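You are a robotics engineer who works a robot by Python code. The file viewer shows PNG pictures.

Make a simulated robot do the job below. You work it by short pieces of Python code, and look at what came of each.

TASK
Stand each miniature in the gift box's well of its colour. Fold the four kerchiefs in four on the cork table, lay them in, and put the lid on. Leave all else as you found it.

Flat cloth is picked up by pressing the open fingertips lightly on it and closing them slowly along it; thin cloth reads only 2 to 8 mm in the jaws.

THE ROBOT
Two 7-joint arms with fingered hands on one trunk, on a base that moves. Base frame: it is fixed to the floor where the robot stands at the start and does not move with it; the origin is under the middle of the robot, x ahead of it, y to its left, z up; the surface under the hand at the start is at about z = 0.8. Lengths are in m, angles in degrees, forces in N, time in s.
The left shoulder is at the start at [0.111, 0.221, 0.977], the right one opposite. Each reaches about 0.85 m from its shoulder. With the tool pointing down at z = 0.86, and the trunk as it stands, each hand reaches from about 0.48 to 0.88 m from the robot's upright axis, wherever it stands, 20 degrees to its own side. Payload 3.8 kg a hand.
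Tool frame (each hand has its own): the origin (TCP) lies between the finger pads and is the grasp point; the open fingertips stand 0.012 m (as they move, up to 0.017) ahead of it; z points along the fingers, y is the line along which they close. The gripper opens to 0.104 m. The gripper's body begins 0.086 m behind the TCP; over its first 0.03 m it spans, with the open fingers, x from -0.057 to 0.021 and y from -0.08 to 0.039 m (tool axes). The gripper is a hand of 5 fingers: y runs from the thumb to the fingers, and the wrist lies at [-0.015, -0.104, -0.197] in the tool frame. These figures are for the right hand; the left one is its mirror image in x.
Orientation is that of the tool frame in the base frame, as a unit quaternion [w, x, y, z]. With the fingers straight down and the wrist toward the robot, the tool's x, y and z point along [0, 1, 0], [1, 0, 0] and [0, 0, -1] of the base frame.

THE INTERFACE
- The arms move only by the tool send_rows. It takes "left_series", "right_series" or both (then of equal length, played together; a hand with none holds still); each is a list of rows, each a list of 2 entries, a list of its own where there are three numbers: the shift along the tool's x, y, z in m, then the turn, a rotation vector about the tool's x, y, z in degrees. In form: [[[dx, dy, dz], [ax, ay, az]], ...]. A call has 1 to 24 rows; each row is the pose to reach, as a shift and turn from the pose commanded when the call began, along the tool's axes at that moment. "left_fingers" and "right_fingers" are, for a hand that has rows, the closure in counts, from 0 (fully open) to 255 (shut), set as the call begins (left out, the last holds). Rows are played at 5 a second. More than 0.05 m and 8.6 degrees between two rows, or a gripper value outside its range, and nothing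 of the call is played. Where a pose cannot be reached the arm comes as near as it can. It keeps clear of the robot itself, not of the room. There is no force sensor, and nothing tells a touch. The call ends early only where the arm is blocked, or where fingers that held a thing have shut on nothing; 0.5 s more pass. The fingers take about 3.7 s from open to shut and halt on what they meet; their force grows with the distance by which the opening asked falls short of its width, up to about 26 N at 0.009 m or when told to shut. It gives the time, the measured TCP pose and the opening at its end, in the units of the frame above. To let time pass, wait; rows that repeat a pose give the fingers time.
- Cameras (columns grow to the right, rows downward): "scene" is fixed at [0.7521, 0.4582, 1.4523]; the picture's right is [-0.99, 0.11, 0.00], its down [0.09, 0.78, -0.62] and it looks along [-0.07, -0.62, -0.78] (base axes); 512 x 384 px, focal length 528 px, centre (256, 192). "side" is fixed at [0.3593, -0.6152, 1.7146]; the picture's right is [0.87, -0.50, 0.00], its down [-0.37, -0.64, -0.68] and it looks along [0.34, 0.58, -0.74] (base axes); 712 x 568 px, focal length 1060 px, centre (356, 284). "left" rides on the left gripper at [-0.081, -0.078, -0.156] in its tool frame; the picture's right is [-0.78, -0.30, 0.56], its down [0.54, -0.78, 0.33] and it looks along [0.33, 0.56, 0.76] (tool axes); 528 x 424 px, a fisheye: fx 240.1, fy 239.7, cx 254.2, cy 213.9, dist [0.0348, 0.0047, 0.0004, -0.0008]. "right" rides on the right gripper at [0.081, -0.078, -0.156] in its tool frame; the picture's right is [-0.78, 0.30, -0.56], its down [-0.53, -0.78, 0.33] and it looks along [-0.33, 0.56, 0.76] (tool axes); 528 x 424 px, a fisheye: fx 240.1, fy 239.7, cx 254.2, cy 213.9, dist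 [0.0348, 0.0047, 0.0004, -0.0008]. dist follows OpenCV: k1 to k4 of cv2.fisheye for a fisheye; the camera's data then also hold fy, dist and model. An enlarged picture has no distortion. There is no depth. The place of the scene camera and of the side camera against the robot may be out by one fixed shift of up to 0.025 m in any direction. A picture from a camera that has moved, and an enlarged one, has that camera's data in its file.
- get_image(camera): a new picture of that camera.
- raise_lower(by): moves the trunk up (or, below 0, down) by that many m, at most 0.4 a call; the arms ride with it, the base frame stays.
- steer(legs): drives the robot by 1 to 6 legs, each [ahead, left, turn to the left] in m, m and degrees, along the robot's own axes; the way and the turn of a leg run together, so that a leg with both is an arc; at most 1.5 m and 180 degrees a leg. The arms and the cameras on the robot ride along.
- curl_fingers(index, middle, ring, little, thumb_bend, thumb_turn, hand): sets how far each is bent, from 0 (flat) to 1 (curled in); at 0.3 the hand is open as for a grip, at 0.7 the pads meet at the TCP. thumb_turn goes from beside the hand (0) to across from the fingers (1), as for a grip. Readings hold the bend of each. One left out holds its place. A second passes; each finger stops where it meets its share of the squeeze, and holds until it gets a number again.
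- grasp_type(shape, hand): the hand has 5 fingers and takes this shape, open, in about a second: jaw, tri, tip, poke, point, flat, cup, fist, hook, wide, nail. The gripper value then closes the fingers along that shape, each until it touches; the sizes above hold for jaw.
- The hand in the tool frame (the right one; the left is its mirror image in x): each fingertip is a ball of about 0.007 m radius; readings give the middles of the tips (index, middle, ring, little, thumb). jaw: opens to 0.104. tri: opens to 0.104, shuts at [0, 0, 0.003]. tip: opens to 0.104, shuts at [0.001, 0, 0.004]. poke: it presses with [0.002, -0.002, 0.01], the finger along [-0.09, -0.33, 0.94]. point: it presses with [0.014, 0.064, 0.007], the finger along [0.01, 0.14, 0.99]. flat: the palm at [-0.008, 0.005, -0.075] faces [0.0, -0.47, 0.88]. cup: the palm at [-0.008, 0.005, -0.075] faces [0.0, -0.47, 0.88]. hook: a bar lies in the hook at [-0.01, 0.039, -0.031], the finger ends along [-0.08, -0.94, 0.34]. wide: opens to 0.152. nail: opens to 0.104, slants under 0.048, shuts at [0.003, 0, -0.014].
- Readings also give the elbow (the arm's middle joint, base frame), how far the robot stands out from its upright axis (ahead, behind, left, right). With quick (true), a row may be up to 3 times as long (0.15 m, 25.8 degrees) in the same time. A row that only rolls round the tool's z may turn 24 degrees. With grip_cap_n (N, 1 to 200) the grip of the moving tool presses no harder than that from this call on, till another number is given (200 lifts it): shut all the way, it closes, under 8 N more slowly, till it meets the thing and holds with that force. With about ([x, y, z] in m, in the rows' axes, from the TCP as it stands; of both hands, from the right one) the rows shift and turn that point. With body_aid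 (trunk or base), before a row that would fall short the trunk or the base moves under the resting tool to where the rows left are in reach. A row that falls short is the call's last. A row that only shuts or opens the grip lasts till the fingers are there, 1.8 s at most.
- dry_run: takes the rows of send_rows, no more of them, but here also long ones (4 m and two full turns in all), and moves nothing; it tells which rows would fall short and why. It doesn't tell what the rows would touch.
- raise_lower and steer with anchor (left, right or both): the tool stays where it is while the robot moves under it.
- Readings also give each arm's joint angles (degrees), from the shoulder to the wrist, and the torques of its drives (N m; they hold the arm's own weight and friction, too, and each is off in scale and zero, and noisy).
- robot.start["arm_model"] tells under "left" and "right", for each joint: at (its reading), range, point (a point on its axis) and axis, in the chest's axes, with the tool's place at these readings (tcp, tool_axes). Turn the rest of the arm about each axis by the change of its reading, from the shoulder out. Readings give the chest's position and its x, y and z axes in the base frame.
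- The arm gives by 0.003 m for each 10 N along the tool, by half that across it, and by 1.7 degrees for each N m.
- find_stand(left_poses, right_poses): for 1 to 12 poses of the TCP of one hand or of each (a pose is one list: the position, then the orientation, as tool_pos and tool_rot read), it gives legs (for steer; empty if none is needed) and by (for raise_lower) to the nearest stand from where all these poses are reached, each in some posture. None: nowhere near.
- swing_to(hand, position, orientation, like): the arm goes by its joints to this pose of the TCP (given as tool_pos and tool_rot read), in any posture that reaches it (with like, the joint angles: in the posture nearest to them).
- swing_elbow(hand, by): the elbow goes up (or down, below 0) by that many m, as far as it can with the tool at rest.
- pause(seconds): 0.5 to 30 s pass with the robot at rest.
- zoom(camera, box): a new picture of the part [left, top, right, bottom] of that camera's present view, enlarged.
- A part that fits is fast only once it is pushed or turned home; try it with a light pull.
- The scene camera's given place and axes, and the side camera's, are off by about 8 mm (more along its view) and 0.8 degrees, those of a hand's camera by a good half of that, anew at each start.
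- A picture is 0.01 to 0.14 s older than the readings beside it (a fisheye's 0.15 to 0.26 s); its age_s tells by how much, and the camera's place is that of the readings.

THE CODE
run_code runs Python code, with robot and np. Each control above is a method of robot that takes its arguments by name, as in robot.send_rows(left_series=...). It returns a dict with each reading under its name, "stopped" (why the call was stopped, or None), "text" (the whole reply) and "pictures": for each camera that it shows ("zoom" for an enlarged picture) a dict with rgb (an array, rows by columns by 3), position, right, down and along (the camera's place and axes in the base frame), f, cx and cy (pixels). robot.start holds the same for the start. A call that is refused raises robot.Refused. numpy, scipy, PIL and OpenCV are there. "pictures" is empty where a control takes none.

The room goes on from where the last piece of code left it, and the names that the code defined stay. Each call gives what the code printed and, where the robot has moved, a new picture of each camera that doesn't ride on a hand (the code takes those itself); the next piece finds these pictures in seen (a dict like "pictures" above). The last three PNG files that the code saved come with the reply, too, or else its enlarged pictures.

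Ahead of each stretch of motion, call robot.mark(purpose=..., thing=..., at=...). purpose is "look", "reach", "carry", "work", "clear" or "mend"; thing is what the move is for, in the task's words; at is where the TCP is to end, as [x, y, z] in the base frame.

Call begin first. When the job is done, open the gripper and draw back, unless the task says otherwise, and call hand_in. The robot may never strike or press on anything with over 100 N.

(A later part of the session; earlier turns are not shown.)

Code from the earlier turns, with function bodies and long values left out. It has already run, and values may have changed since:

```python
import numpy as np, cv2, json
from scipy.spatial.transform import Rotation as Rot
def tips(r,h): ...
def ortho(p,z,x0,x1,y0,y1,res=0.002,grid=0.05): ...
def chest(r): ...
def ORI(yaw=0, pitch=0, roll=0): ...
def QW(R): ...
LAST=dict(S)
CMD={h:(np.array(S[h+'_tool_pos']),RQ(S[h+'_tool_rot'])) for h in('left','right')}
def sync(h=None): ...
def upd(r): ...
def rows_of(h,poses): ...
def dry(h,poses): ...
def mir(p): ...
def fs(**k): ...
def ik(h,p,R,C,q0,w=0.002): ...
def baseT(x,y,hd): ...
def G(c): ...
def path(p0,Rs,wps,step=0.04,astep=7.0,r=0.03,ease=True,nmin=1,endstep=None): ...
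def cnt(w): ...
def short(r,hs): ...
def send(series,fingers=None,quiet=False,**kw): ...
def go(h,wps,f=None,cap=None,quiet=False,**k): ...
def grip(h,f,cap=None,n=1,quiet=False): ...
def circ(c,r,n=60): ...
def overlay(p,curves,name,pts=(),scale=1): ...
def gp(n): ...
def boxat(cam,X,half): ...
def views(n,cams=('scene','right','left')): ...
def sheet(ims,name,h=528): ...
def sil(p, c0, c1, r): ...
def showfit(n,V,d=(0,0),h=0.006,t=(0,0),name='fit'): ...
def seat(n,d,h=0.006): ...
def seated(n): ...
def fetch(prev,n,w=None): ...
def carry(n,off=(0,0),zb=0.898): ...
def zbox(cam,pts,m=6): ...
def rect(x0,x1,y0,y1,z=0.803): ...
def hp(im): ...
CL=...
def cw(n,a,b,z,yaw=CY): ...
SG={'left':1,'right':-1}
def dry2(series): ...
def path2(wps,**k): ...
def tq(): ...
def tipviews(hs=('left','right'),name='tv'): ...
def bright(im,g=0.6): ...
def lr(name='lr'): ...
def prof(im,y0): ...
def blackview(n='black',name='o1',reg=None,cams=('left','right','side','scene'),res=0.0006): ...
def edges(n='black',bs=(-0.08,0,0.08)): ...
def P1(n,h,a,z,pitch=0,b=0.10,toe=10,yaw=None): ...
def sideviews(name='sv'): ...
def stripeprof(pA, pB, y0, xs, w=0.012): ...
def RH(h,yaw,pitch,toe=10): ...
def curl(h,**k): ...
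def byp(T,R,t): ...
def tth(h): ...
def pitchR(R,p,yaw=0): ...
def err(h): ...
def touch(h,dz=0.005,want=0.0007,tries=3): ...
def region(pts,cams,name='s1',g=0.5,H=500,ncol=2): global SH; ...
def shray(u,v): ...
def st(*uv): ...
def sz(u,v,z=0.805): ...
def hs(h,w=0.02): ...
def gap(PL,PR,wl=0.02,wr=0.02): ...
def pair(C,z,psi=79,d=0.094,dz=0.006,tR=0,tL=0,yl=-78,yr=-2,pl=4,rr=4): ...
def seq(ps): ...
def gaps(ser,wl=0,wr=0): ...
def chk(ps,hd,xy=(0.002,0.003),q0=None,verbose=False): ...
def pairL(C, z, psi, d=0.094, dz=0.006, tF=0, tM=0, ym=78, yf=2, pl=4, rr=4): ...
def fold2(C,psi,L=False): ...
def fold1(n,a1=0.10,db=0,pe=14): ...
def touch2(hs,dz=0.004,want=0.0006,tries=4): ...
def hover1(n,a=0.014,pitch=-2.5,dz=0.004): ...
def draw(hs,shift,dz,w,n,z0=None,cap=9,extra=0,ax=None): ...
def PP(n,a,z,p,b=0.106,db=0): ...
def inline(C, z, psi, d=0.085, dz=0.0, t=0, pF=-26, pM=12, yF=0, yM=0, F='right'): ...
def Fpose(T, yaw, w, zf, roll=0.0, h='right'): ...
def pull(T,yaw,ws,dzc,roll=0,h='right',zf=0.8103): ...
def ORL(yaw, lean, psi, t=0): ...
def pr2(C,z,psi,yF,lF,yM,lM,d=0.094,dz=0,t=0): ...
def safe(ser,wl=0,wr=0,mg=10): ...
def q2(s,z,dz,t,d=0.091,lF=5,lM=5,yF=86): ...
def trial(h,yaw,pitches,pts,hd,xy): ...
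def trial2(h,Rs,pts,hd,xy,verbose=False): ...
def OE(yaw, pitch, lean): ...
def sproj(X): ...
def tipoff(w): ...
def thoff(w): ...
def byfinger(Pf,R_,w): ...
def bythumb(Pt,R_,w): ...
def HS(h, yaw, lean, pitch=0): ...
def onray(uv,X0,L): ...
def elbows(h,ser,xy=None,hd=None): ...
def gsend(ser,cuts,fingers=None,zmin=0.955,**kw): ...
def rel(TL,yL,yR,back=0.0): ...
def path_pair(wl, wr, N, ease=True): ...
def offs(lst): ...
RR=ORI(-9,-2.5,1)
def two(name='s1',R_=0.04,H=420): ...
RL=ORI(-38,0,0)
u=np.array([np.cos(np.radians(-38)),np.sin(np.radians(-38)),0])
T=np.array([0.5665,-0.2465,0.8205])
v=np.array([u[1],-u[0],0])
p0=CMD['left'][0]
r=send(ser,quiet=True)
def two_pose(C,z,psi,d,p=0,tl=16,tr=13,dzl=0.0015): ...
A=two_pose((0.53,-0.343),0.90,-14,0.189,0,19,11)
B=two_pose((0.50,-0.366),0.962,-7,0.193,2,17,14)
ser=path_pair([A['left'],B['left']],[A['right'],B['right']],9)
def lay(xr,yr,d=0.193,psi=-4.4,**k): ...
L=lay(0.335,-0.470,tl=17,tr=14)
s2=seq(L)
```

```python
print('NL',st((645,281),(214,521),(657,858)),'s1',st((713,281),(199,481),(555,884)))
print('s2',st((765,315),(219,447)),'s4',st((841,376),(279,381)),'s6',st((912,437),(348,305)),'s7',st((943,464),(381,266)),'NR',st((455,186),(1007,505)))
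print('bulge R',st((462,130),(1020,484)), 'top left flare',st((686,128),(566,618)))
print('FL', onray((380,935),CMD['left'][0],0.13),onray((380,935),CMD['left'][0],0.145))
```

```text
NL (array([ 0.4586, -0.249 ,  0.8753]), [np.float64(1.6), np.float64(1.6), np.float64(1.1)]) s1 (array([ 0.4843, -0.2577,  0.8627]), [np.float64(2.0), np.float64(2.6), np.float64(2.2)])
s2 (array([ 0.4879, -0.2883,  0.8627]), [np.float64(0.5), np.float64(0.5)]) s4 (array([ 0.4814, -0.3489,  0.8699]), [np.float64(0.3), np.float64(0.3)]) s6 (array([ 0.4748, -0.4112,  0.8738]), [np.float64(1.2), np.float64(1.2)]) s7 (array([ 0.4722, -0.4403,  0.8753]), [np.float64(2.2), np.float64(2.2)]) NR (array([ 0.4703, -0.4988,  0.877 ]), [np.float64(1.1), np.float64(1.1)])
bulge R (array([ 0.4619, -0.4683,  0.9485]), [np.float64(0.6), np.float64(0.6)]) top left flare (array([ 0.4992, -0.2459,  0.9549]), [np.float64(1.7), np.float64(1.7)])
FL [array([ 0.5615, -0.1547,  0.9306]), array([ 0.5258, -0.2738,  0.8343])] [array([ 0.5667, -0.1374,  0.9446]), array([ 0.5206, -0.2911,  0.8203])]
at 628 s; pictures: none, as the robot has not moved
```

```python
def layp(xr,yr,pts,d=0.193,psi=-4.4,tl=17,tr=14):
    u=np.array([np.cos(np.radians(psi)),np.sin(np.radians(psi))]);v=np.array([-u[1],u[0]]);E=np.array([xr,yr])+v*d/2
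    return [two_pose(E+u*a+v*b,z,psi,d,p,tl,tr) for a,b,z,p in pts]
L=layp(0.348,-0.4715,[(0.165,0.024,0.948,2),(0.148,0.022,0.917,3),(0.098,0.009,0.906,5)],d=0.194)
ser=path_pair([p['left'] for p in L],[p['right'] for p in L],9)
if safe(ser,0,0):
    robot.mark(purpose='work',thing='pink kerchief',at=[0.348,-0.4715,0.82])
    send(ser)
    region([[0.42,-0.22,0.80],[0.42,-0.5,0.80],[0.47,-0.23,0.92],[0.44,-0.5,0.92],[0.58,-0.26,0.8],[0.56,-0.5,0.8]],['left','right','scene'],'s1',H=560,g=0.6)
```

```text
gap 23 ['every row is in reach']
t=631.0 stopped=None
 left: pos [0.4615, -0.2768, 0.9076] err_mm [ 0.2 -0.2  0.1] rot_err [0.  0.4 0.3] open 0.0 q [134.6, 23.3, -94.4, 106.8, 71.1, -90.3, 90.3]
 right: pos [0.4461, -0.4698, 0.9055] err_mm [-0.3  0.2 -0.5] rot_err [-0.1  0.3 -0. ] open 0.0008 q [108.2, 55.4, -68.3, 96.6, 88.1, -68.2, 2.0] left joints allow a turn about the tool's z of: [180.0, -120.0] right joints allow a turn about the tool's z of: [170.0, -90.0]
at 632 s; pictures: scene, side, s1.png
```

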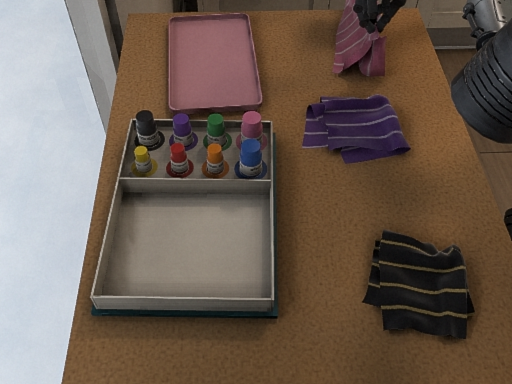

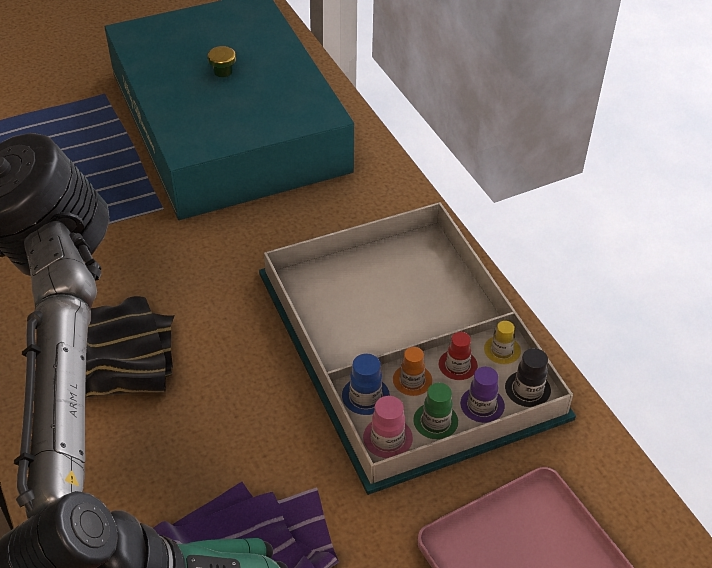

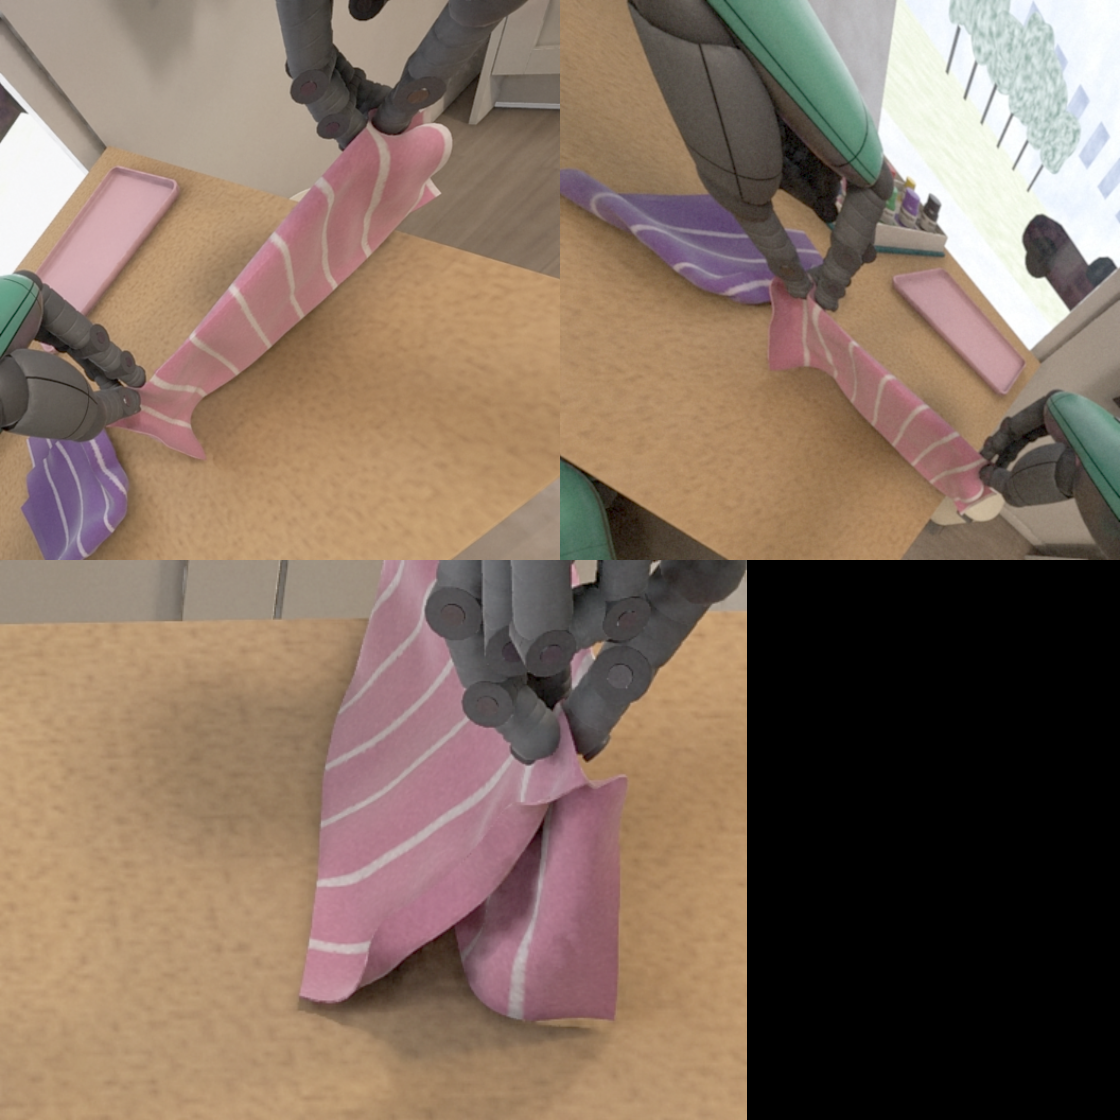

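```python
L=layp(0.348,-0.4715,[(0.07,-0.006,0.888,6),(0.04,-0.013,0.86,8),(0.016,-0.006,0.835,9),(0.0,0,0.8215,10)],d=0.195)
ser=path_pair([p['left'] for p in L],[p['right'] for p in L],11)
if safe(ser,0,0):
    send(ser)
    CL['pink']=(0.42,-0.375)
    blackview('pink','o1',reg=(0.30,0.56,-0.53,-0.2),cams=('left','right','scene'))
    region([[0.33,-0.23,0.80],[0.33,-0.32,0.80],[0.36,-0.27,0.84],[0.52,-0.23,0.8],[0.52,-0.32,0.8]],['left','right','scene'],'s1',H=500,g=0.6)
```

```text
gap 24 ['every row is in reach']
t=634.2 stopped=None
 left: pos [0.3628, -0.277, 0.823] err_mm [-0.2  0.1  0. ] rot_err [-0.   0.3  0.2] open 0.0 q [131.7, 11.0, -100.8, 118.9, 64.1, -96.4, 114.3]
 right: pos [0.3479, -0.4711, 0.8211] err_mm [-0.1  0.4 -0.4] rot_err [-0.  -0.  -0.2] open 0.0008 q [95.3, 81.8, -70.7, 121.6, 87.3, -48.0, 0.8] left joints allow a turn about the tool's z of: [260.0, -80.0] right joints allow a turn about the tool's z of: [150.0, -180.0]
at 634 s; pictures: scene, side, o1.png, s1.png
```

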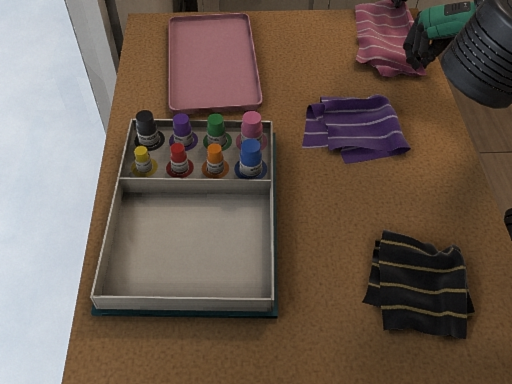

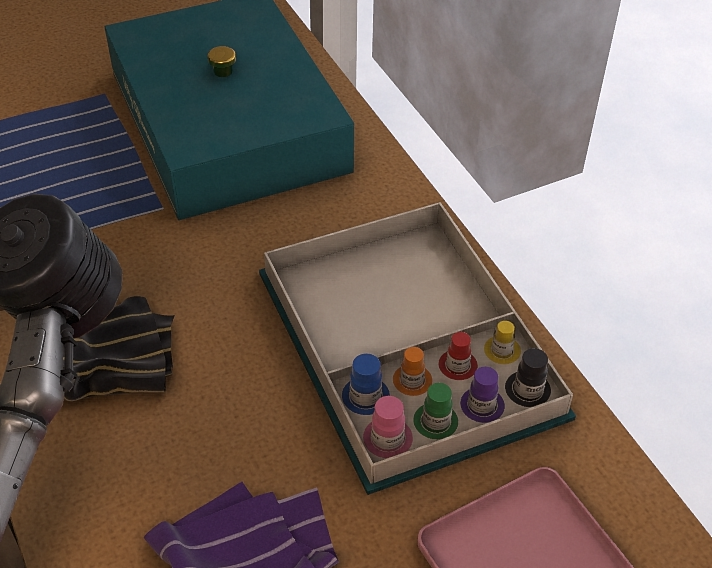

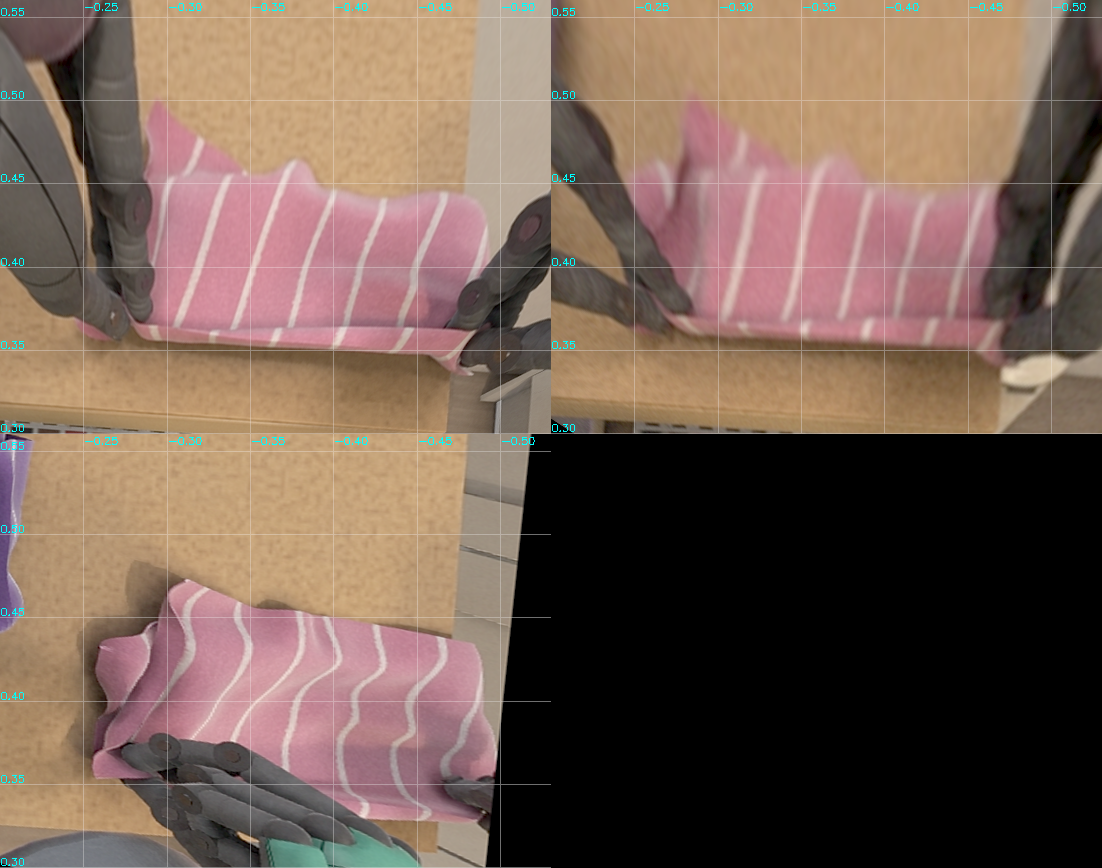

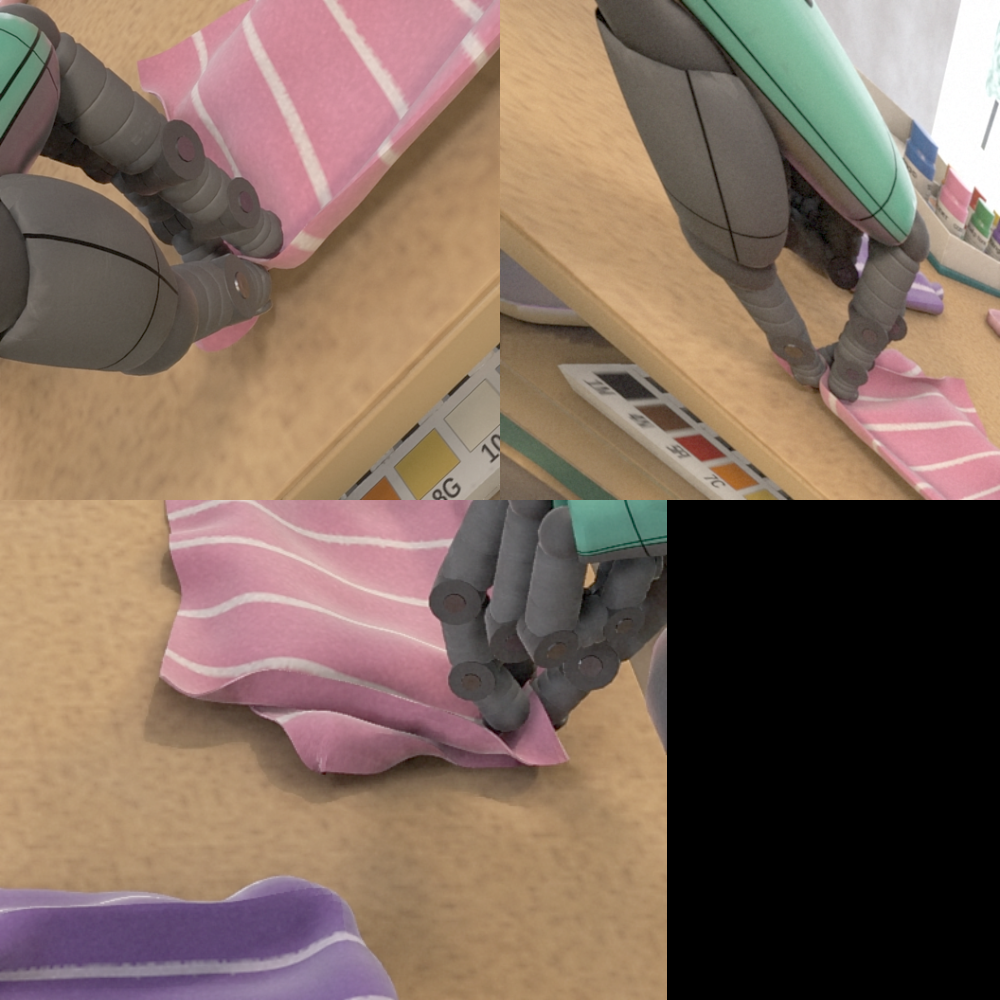

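```python
region([[0.33,-0.24,0.80],[0.33,-0.5,0.80],[0.5,-0.24,0.8],[0.49,-0.5,0.8],[0.45,-0.5,0.83]],['left','right','scene'],'s1',H=640,g=0.6)
def whitemask(im):
    f=cv2.GaussianBlur(im.astype(np.float32),(0,0),1.2)+1
    return f[...,1]/f[...,0]
def sweep(cams,reg,zs=np.arange(0.804,0.85,0.001),res=0.001,win=7):
    P=[zbox(c,rect(*reg,0.81)) for c in cams];best=None;vol=[]
    for z in zs:
        o=[whitemask(ortho(p,z,*reg,res,0)) for p in P]
        o=[(x-cv2.blur(x,(31,31))) for x in o];o=[x/(np.sqrt(cv2.blur(x*x,(31,31)))+1e-3) for x in o]
        s=sum(cv2.blur(o[i]*o[j],(win*3,win)) for i in range(len(o)) for j in range(i+1,len(o)))
        vol.append(s)
    vol=np.array(vol);return zs[vol.argmax(0)],vol.max(0)
reg=(0.33,0.50,-0.50,-0.24)
Zm,Sc=sweep(['left','right','scene'],reg)
xs=np.arange(reg[1],reg[0],-0.001);ys=np.arange(reg[3],reg[2],-0.001)
print('   y:',[round(y,2) for y in ys[20::25]])
for i in range(10,len(xs)-10,8): print(round(xs[i],3),[(int(round((Zm[i,j]-0.804)*1000)) if Sc[i,j]>1.0 else None) for j in range(20,len(ys),25)])
```

```text
y: [np.float64(-0.26), np.float64(-0.29), np.float64(-0.31), np.float64(-0.34), np.float64(-0.36), np.float64(-0.39), np.float64(-0.41), np.float64(-0.44), np.float64(-0.46), np.float64(-0.49)]
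0.49 [None, 1, 1, None, 1, None, None, None, None, 0]
0.482 [None, 4, 7, 22, None, None, None, 45, None, 0]
0.474 [None, 10, 11, 27, None, None, None, None, None, None]
0.466 [None, 11, 4, 3, 0, None, None, 45, None, None]
0.458 [37, 9, 20, 5, None, None, None, None, None, None]
0.45 [37, 9, 23, None, None, None, None, None, None, None]
0.442 [19, 10, 22, None, 12, None, None, 0, None, 3]
0.434 [4, 21, 11, 13, 13, 8, None, 45, 7, 6]
0.426 [26, 19, 23, 13, 12, 8, 7, 4, 7, None]
0.418 [None, None, 23, 12, 18, 18, 5, 17, 12, 2]
0.41 [None, None, None, 20, 16, 18, 19, 17, 2, 4]
0.402 [None, None, 8, 18, 16, 0, 0, 18, 24, 14]
0.394 [None, 30, 7, 16, 16, 0, 2, 3, 25, 18]
0.386 [None, 29, 6, 15, 15, 0, 1, 4, 26, None]
0.378 [14, 38, 4, 0, 0, 0, 0, 1, 29, None]
0.37 [30, 12, 8, 5, 15, None, None, None, 29, None]
0.362 [3, 24, 13, 10, None, 45, None, None, 30, None]
0.354 [None, 16, 4, 3, None, 3, 5, 30, None, None]
0.346 [24, 33, None, 0, 41, 0, 16, 21, 19, None]
at 634 s; pictures: s1.png
```

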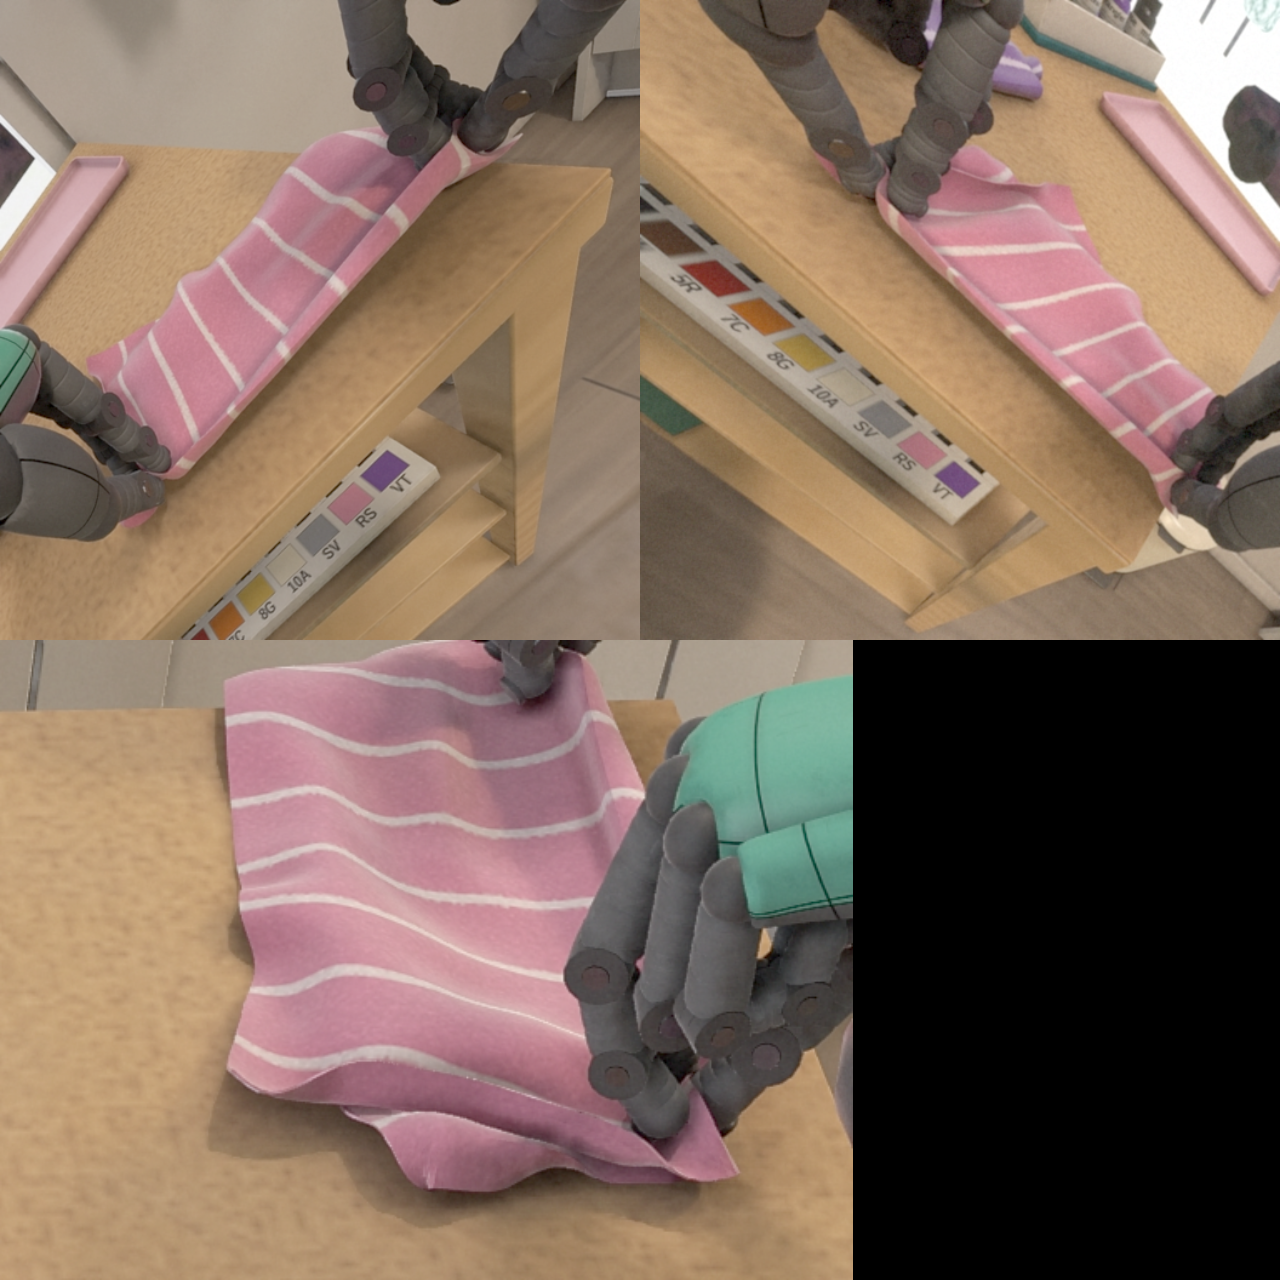

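```python
L=layp(0.348,-0.4715,[(-0.008,0,0.8215,10),(-0.021,0.001,0.821,10)],d=0.196)
ser=path_pair([p['left'] for p in L],[p['right'] for p in L],4)
if safe(ser,0,0):
    send(ser)
    region([[0.31,-0.24,0.80],[0.31,-0.5,0.80],[0.5,-0.24,0.8],[0.49,-0.5,0.8],[0.45,-0.5,0.83]],['left','right','scene'],'s1',H=640,g=0.6)
```

```text
gap 25 ['every row is in reach']
t=635.6 stopped=None
 left: pos [0.3422, -0.2741, 0.8227] err_mm [ 0.  -0.6  0.2] rot_err [0.2 0.3 0.2] open 0.0 q [131.5, 8.8, -99.5, 120.1, 65.2, -98.7, 117.0]
 right: pos [0.327, -0.469, 0.8209] err_mm [-0.1 -0.1 -0.1] rot_err [-0.1 -0.1  0. ] open 0.0008 q [94.6, 86.4, -70.3, 125.1, 89.0, -46.7, -0.2] left joints allow a turn about the tool's z of: [260.0, -70.0] right joints allow a turn about the tool's z of: [150.0, -180.0]
at 636 s; pictures: scene, side, s1.png
```

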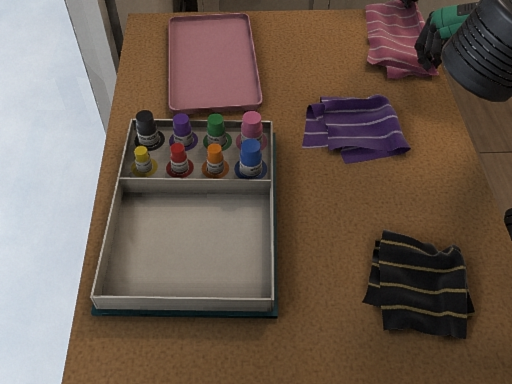

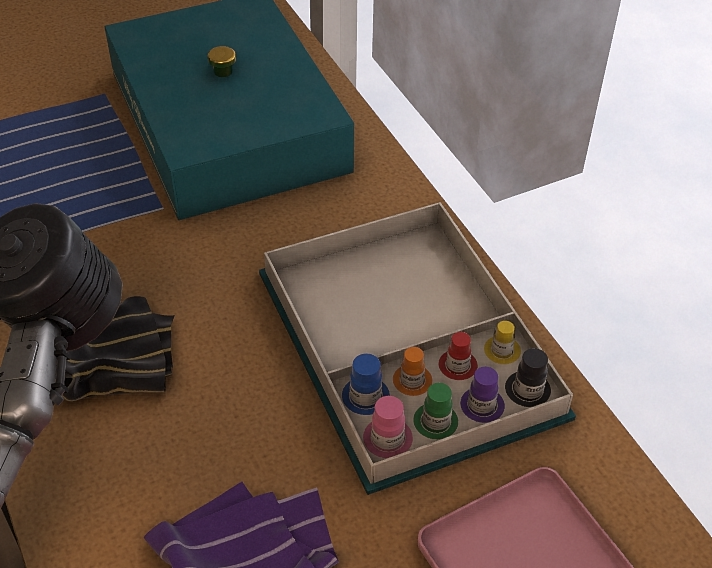

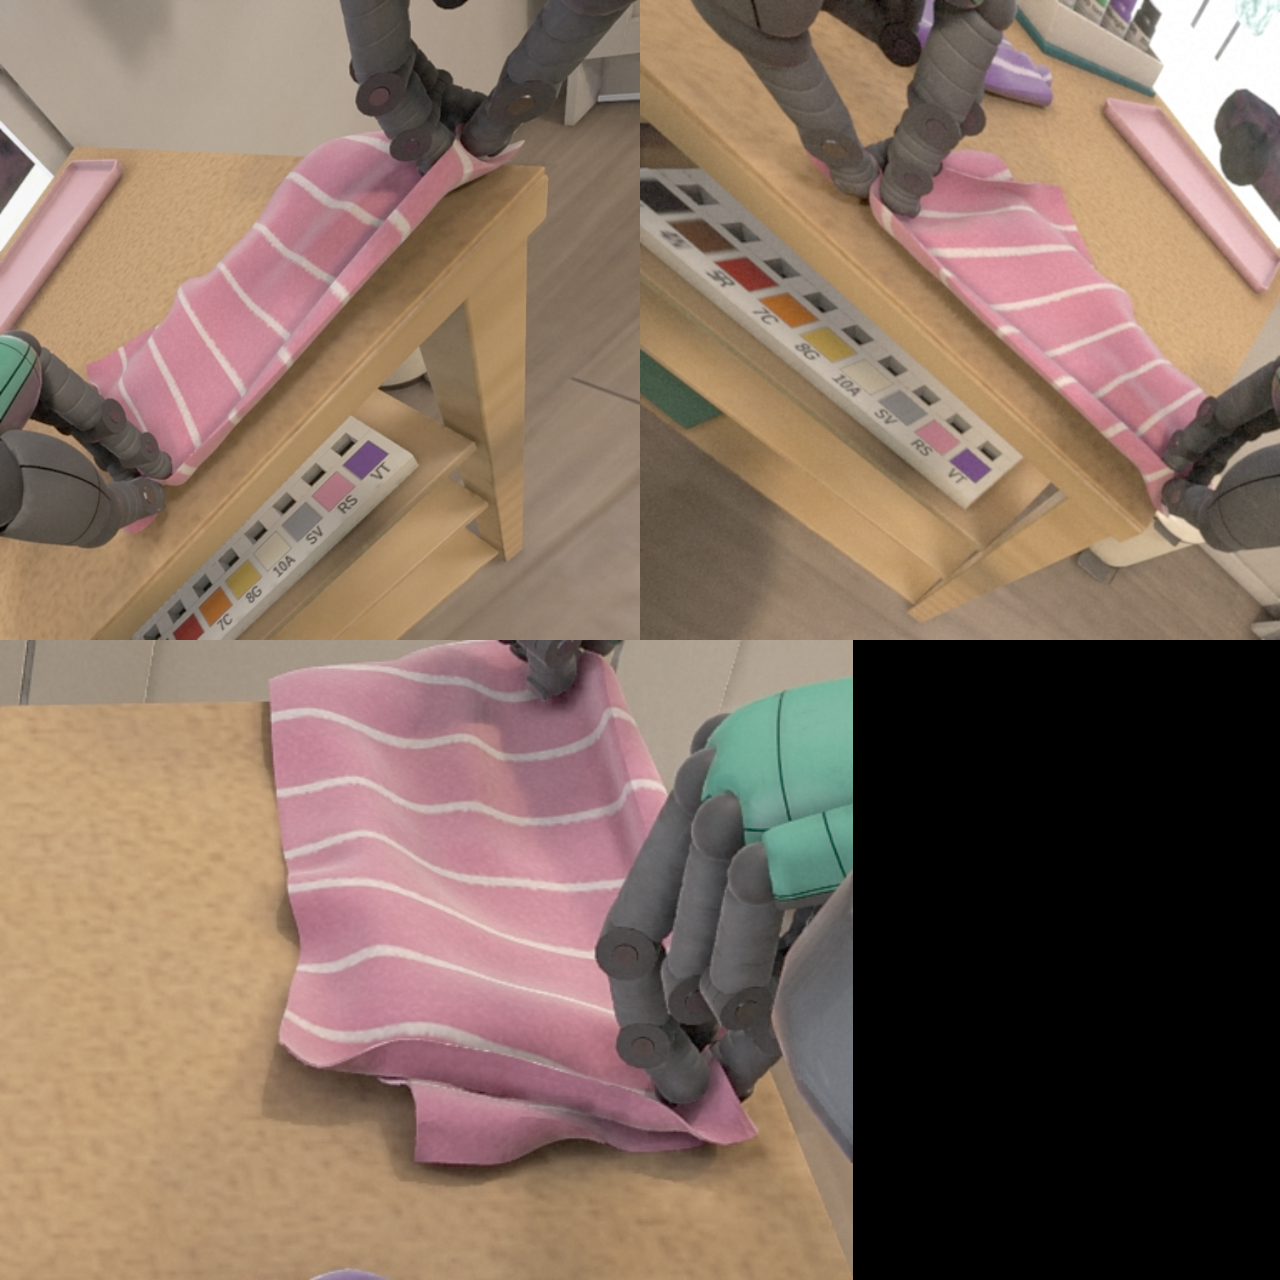

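```python
robot.mark(purpose='mend',thing='pink kerchief',at=(CMD['right'][0]+[0.002,0.022,0]).round(3).tolist())
ser={h:path(*CMD[h],[(CMD[h][0]+[0.003,0.022,-0.001],CMD[h][1])],step=0.01) for h in SG}
if safe(ser,0,0): send(ser,quiet=True)
TH={h:tips(LAST,h)[4] for h in SG};print(TH,{h:np.round(tips(LAST,h)[:2],4).tolist() for h in SG})
W={'left':0.030,'right':0.024};YW={'left':-4.4-15,'right':-4.4+12};ZT={'left':0.8165,'right':0.8145}
ser={}
for h in SG:
    o=[]
    for k,(f,p) in enumerate([(0.15,10),(0.4,9),(0.65,7),(0.9,5),(1,3),(1,2)]):
        t=TH[h].copy();t[2]+=(ZT[h]+0.001-t[2])*(k+1)/6;t[0]-=0.003*f
        o.append(bythumb(t,ORI(YW[h],p,0),W[h]*f))
    ser[h]=o
if safe(ser,0.03,0.03):
    send(ser,{h:cnt(W[h]) for h in SG},quiet=True)
    for h in SG: print(h,LAST['stopped'],LAST[h+'_opening'],np.round(err(h)*1000,1),np.round(tips(LAST,h)[[0,1,4]],4).tolist())
    two(R_=0.045)
```

```text
gap 26 ['every row is in reach']
{'left': array([ 0.3377, -0.2486,  0.8162]), 'right': array([ 0.3254, -0.4455,  0.817 ])} {'left': [[0.3445, -0.2616, 0.8173], [0.3517, -0.2462, 0.8188]], 'right': [[0.3363, -0.437, 0.8165], [0.3382, -0.4543, 0.8185]]}
gap 12 ['every row is in reach']
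left None 0.0312 [-0.4 -0.2 -0.1] [[0.374, -0.2723, 0.817], [0.3798, -0.2557, 0.8166], [0.3342, -0.2492, 0.8171]]
right None 0.023 [-0.4 -0.2 -0.1] [[0.3602, -0.4316, 0.8157], [0.3621, -0.4487, 0.8153], [0.3205, -0.4459, 0.8147]]
at 639 s; pictures: scene, side, s1.png
```

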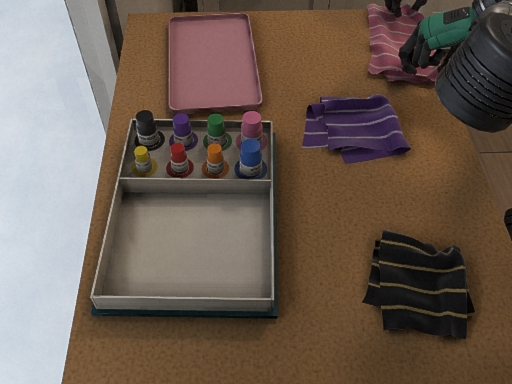

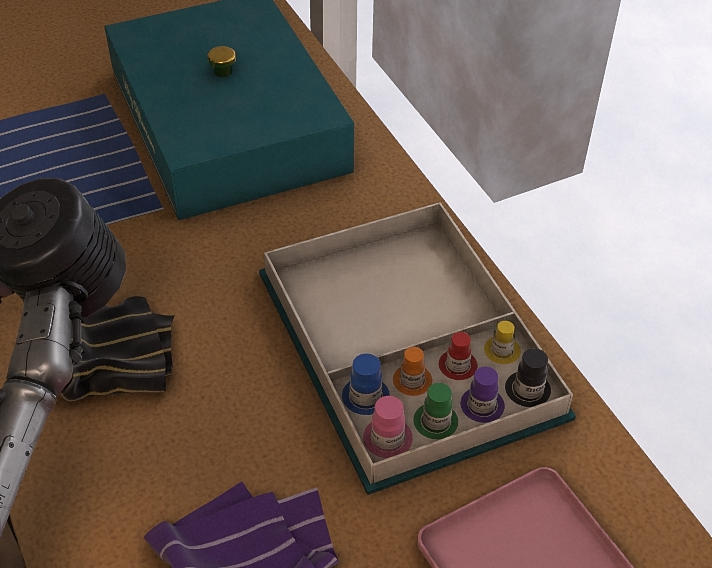

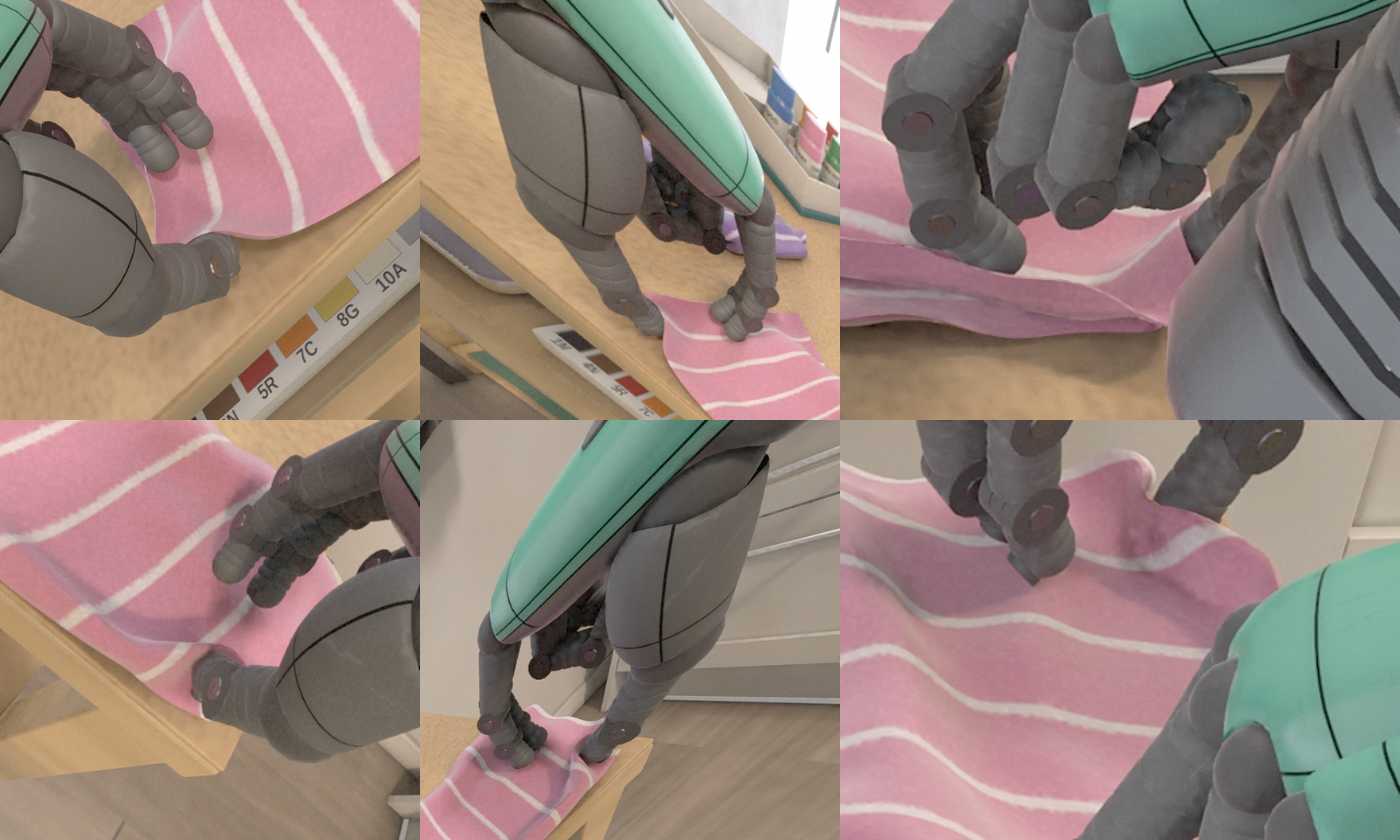

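```python
YW={'left':-4.4-11,'right':-4.4+6}
T2={'left':np.array([0.3335,-0.242,0.8172]),'right':np.array([0.320,-0.4515,0.8150])}
E={h:bythumb(T2[h],ORI(YW[h],-0.5,0),W[h]) for h in SG}
ser={h:path(*CMD[h],[(E[h][0]+[0,0,0.001],E[h][1])],step=0.004,nmin=3) for h in SG}
if safe(ser,0.03,0.03):
    send(ser,quiet=True)
    for h in SG: print(h,np.round(err(h)*1000,1),np.round(tips(LAST,h)[[0,1,4]],4).tolist())
    zt=touch2(list(SG),0.002);print(zt)
    two(R_=0.045)
```

```text
gap 8 ['every row is in reach']
at 639 s; pictures: scene, side
```

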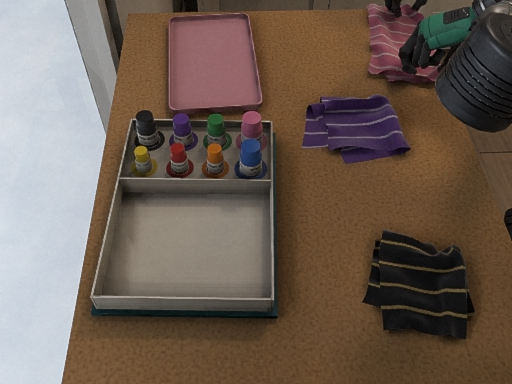

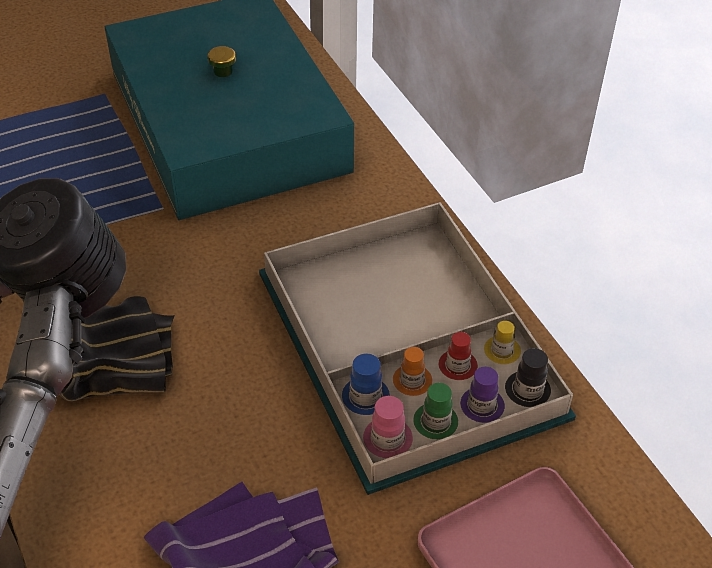

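```python
YW={'left':-4.4-13,'right':-4.4+8}
E={h:bythumb(T2[h],ORI(YW[h],-0.5,0),W[h]) for h in SG}
ser={h:path(*CMD[h],[(E[h][0]+[0,0,0.001],E[h][1])],step=0.004,nmin=4) for h in SG}
if safe(ser,0.03,0.03):
    send(ser,quiet=True)
    for h in SG: print(h,np.round(err(h)*1000,1),np.round(tips(LAST,h)[[0,1,4]],4).tolist())
    zt=touch2(list(SG),0.002);print(zt)
    two(R_=0.045)
```

```text
gap 13 ['every row is in reach']
left [0.4 0.2 0.3] [[0.3743, -0.264, 0.8161], [0.3796, -0.2472, 0.8157], [0.3338, -0.2422, 0.8182]]
right [ 0.  -0.5 -0.1] [[0.359, -0.4406, 0.8144], [0.3596, -0.4578, 0.8139], [0.3184, -0.4519, 0.8153]]
left z 0.8185 press 0.0 tips [0.8141 0.8137 0.8162]
right z 0.8163 press 0.3 tips [0.8127 0.8122 0.8136]
left z 0.8175 press 0.8 tips [0.8139 0.8135 0.816 ]
right z 0.8153 press 0.4 tips [0.8118 0.8113 0.8127]
right z 0.8143 press 1.0 tips [0.8114 0.8109 0.8123]
{'left': np.float64(0.8176991944911979), 'right': np.float64(0.8147253740976929)}
at 642 s; pictures: scene, side, s1.png
```

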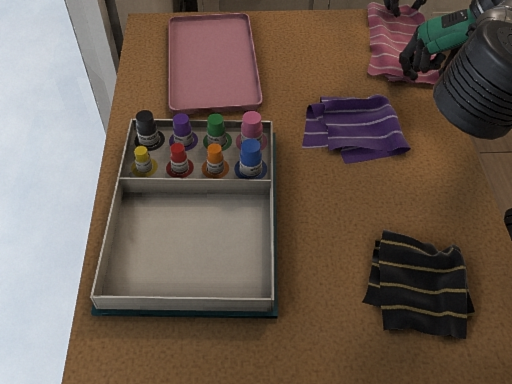

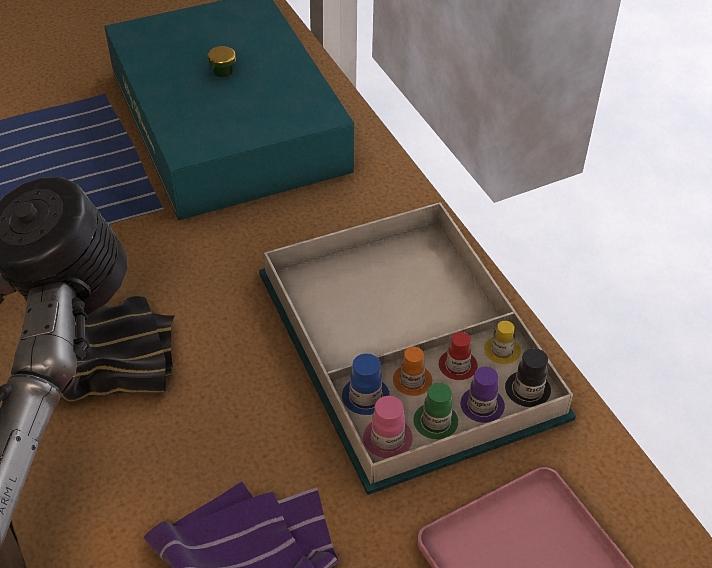

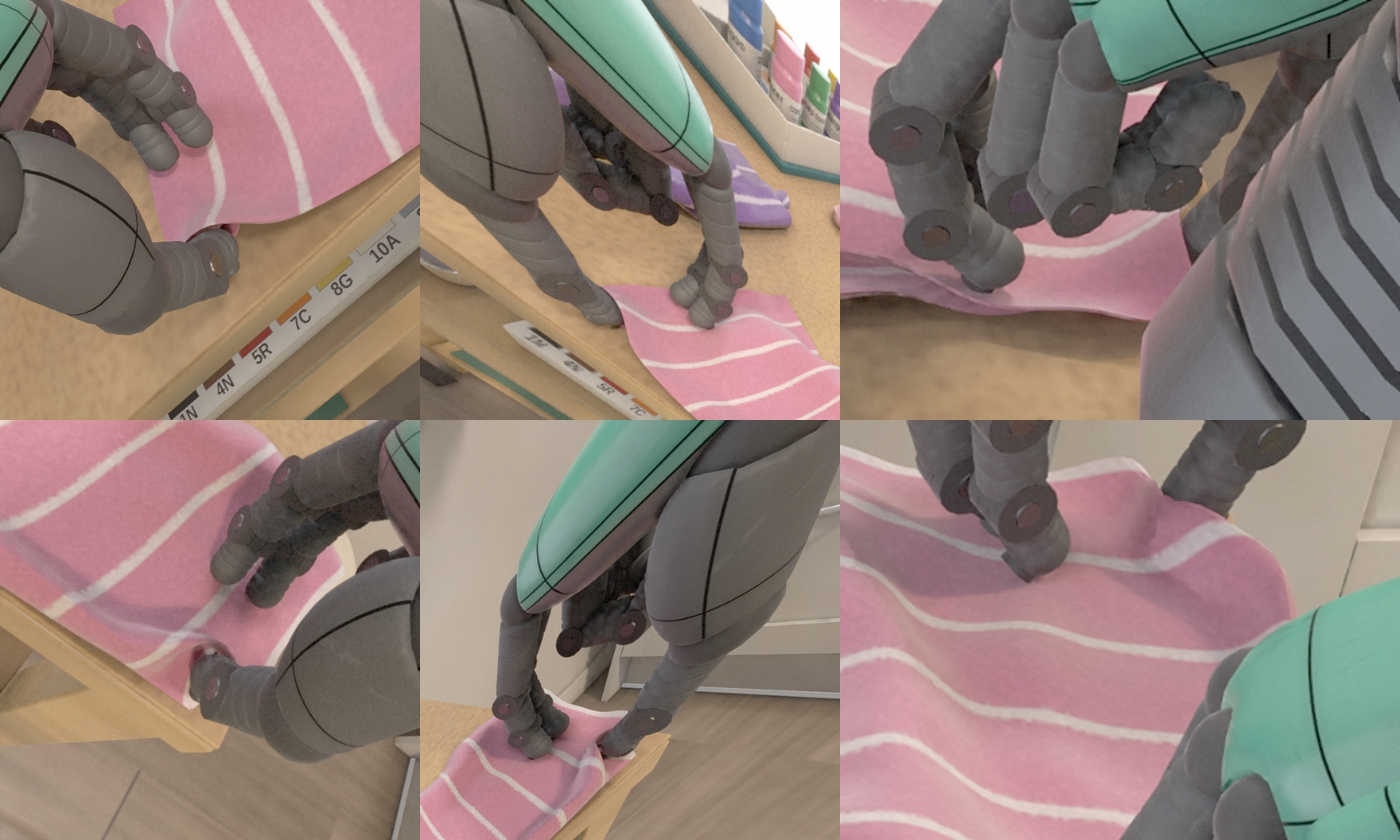

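```python
ser={}
for h,sh,dz in (('left',0.0135,-0.0016),('right',0.0105,-0.0006)):
    p0,R_=CMD[h];p0=np.r_[p0[:2],zt[h]-0.0002];d=R_.apply([0,-1,0]);d[2]=0
    ser[h]=[(p0+d*sh*min(k/6,1)+[0,0,dz*min(k/5,1)],R_) for k in range(1,9)]
r=send(ser,{'left':255,'right':255},quiet=True,grip_cap_n=9)
for h in SG: print(h,r['stopped'],LAST[h+'_opening'],np.round(err(h)*1000,1),np.round(tips(LAST,h)[[0,1,4]],4).tolist())
two(R_=0.045)
```

```text
left None 0.0 [ 0.1 -0.1  1.2] [[0.3434, -0.256, 0.8117], [0.3476, -0.2386, 0.8122], [0.3345, -0.2422, 0.8129]]
right None 0.0 [0.5 0.4 1.7] [[0.3317, -0.4416, 0.8121], [0.3366, -0.4588, 0.8102], [0.3209, -0.4524, 0.8123]]
at 644 s; pictures: scene, side, s1.png
```

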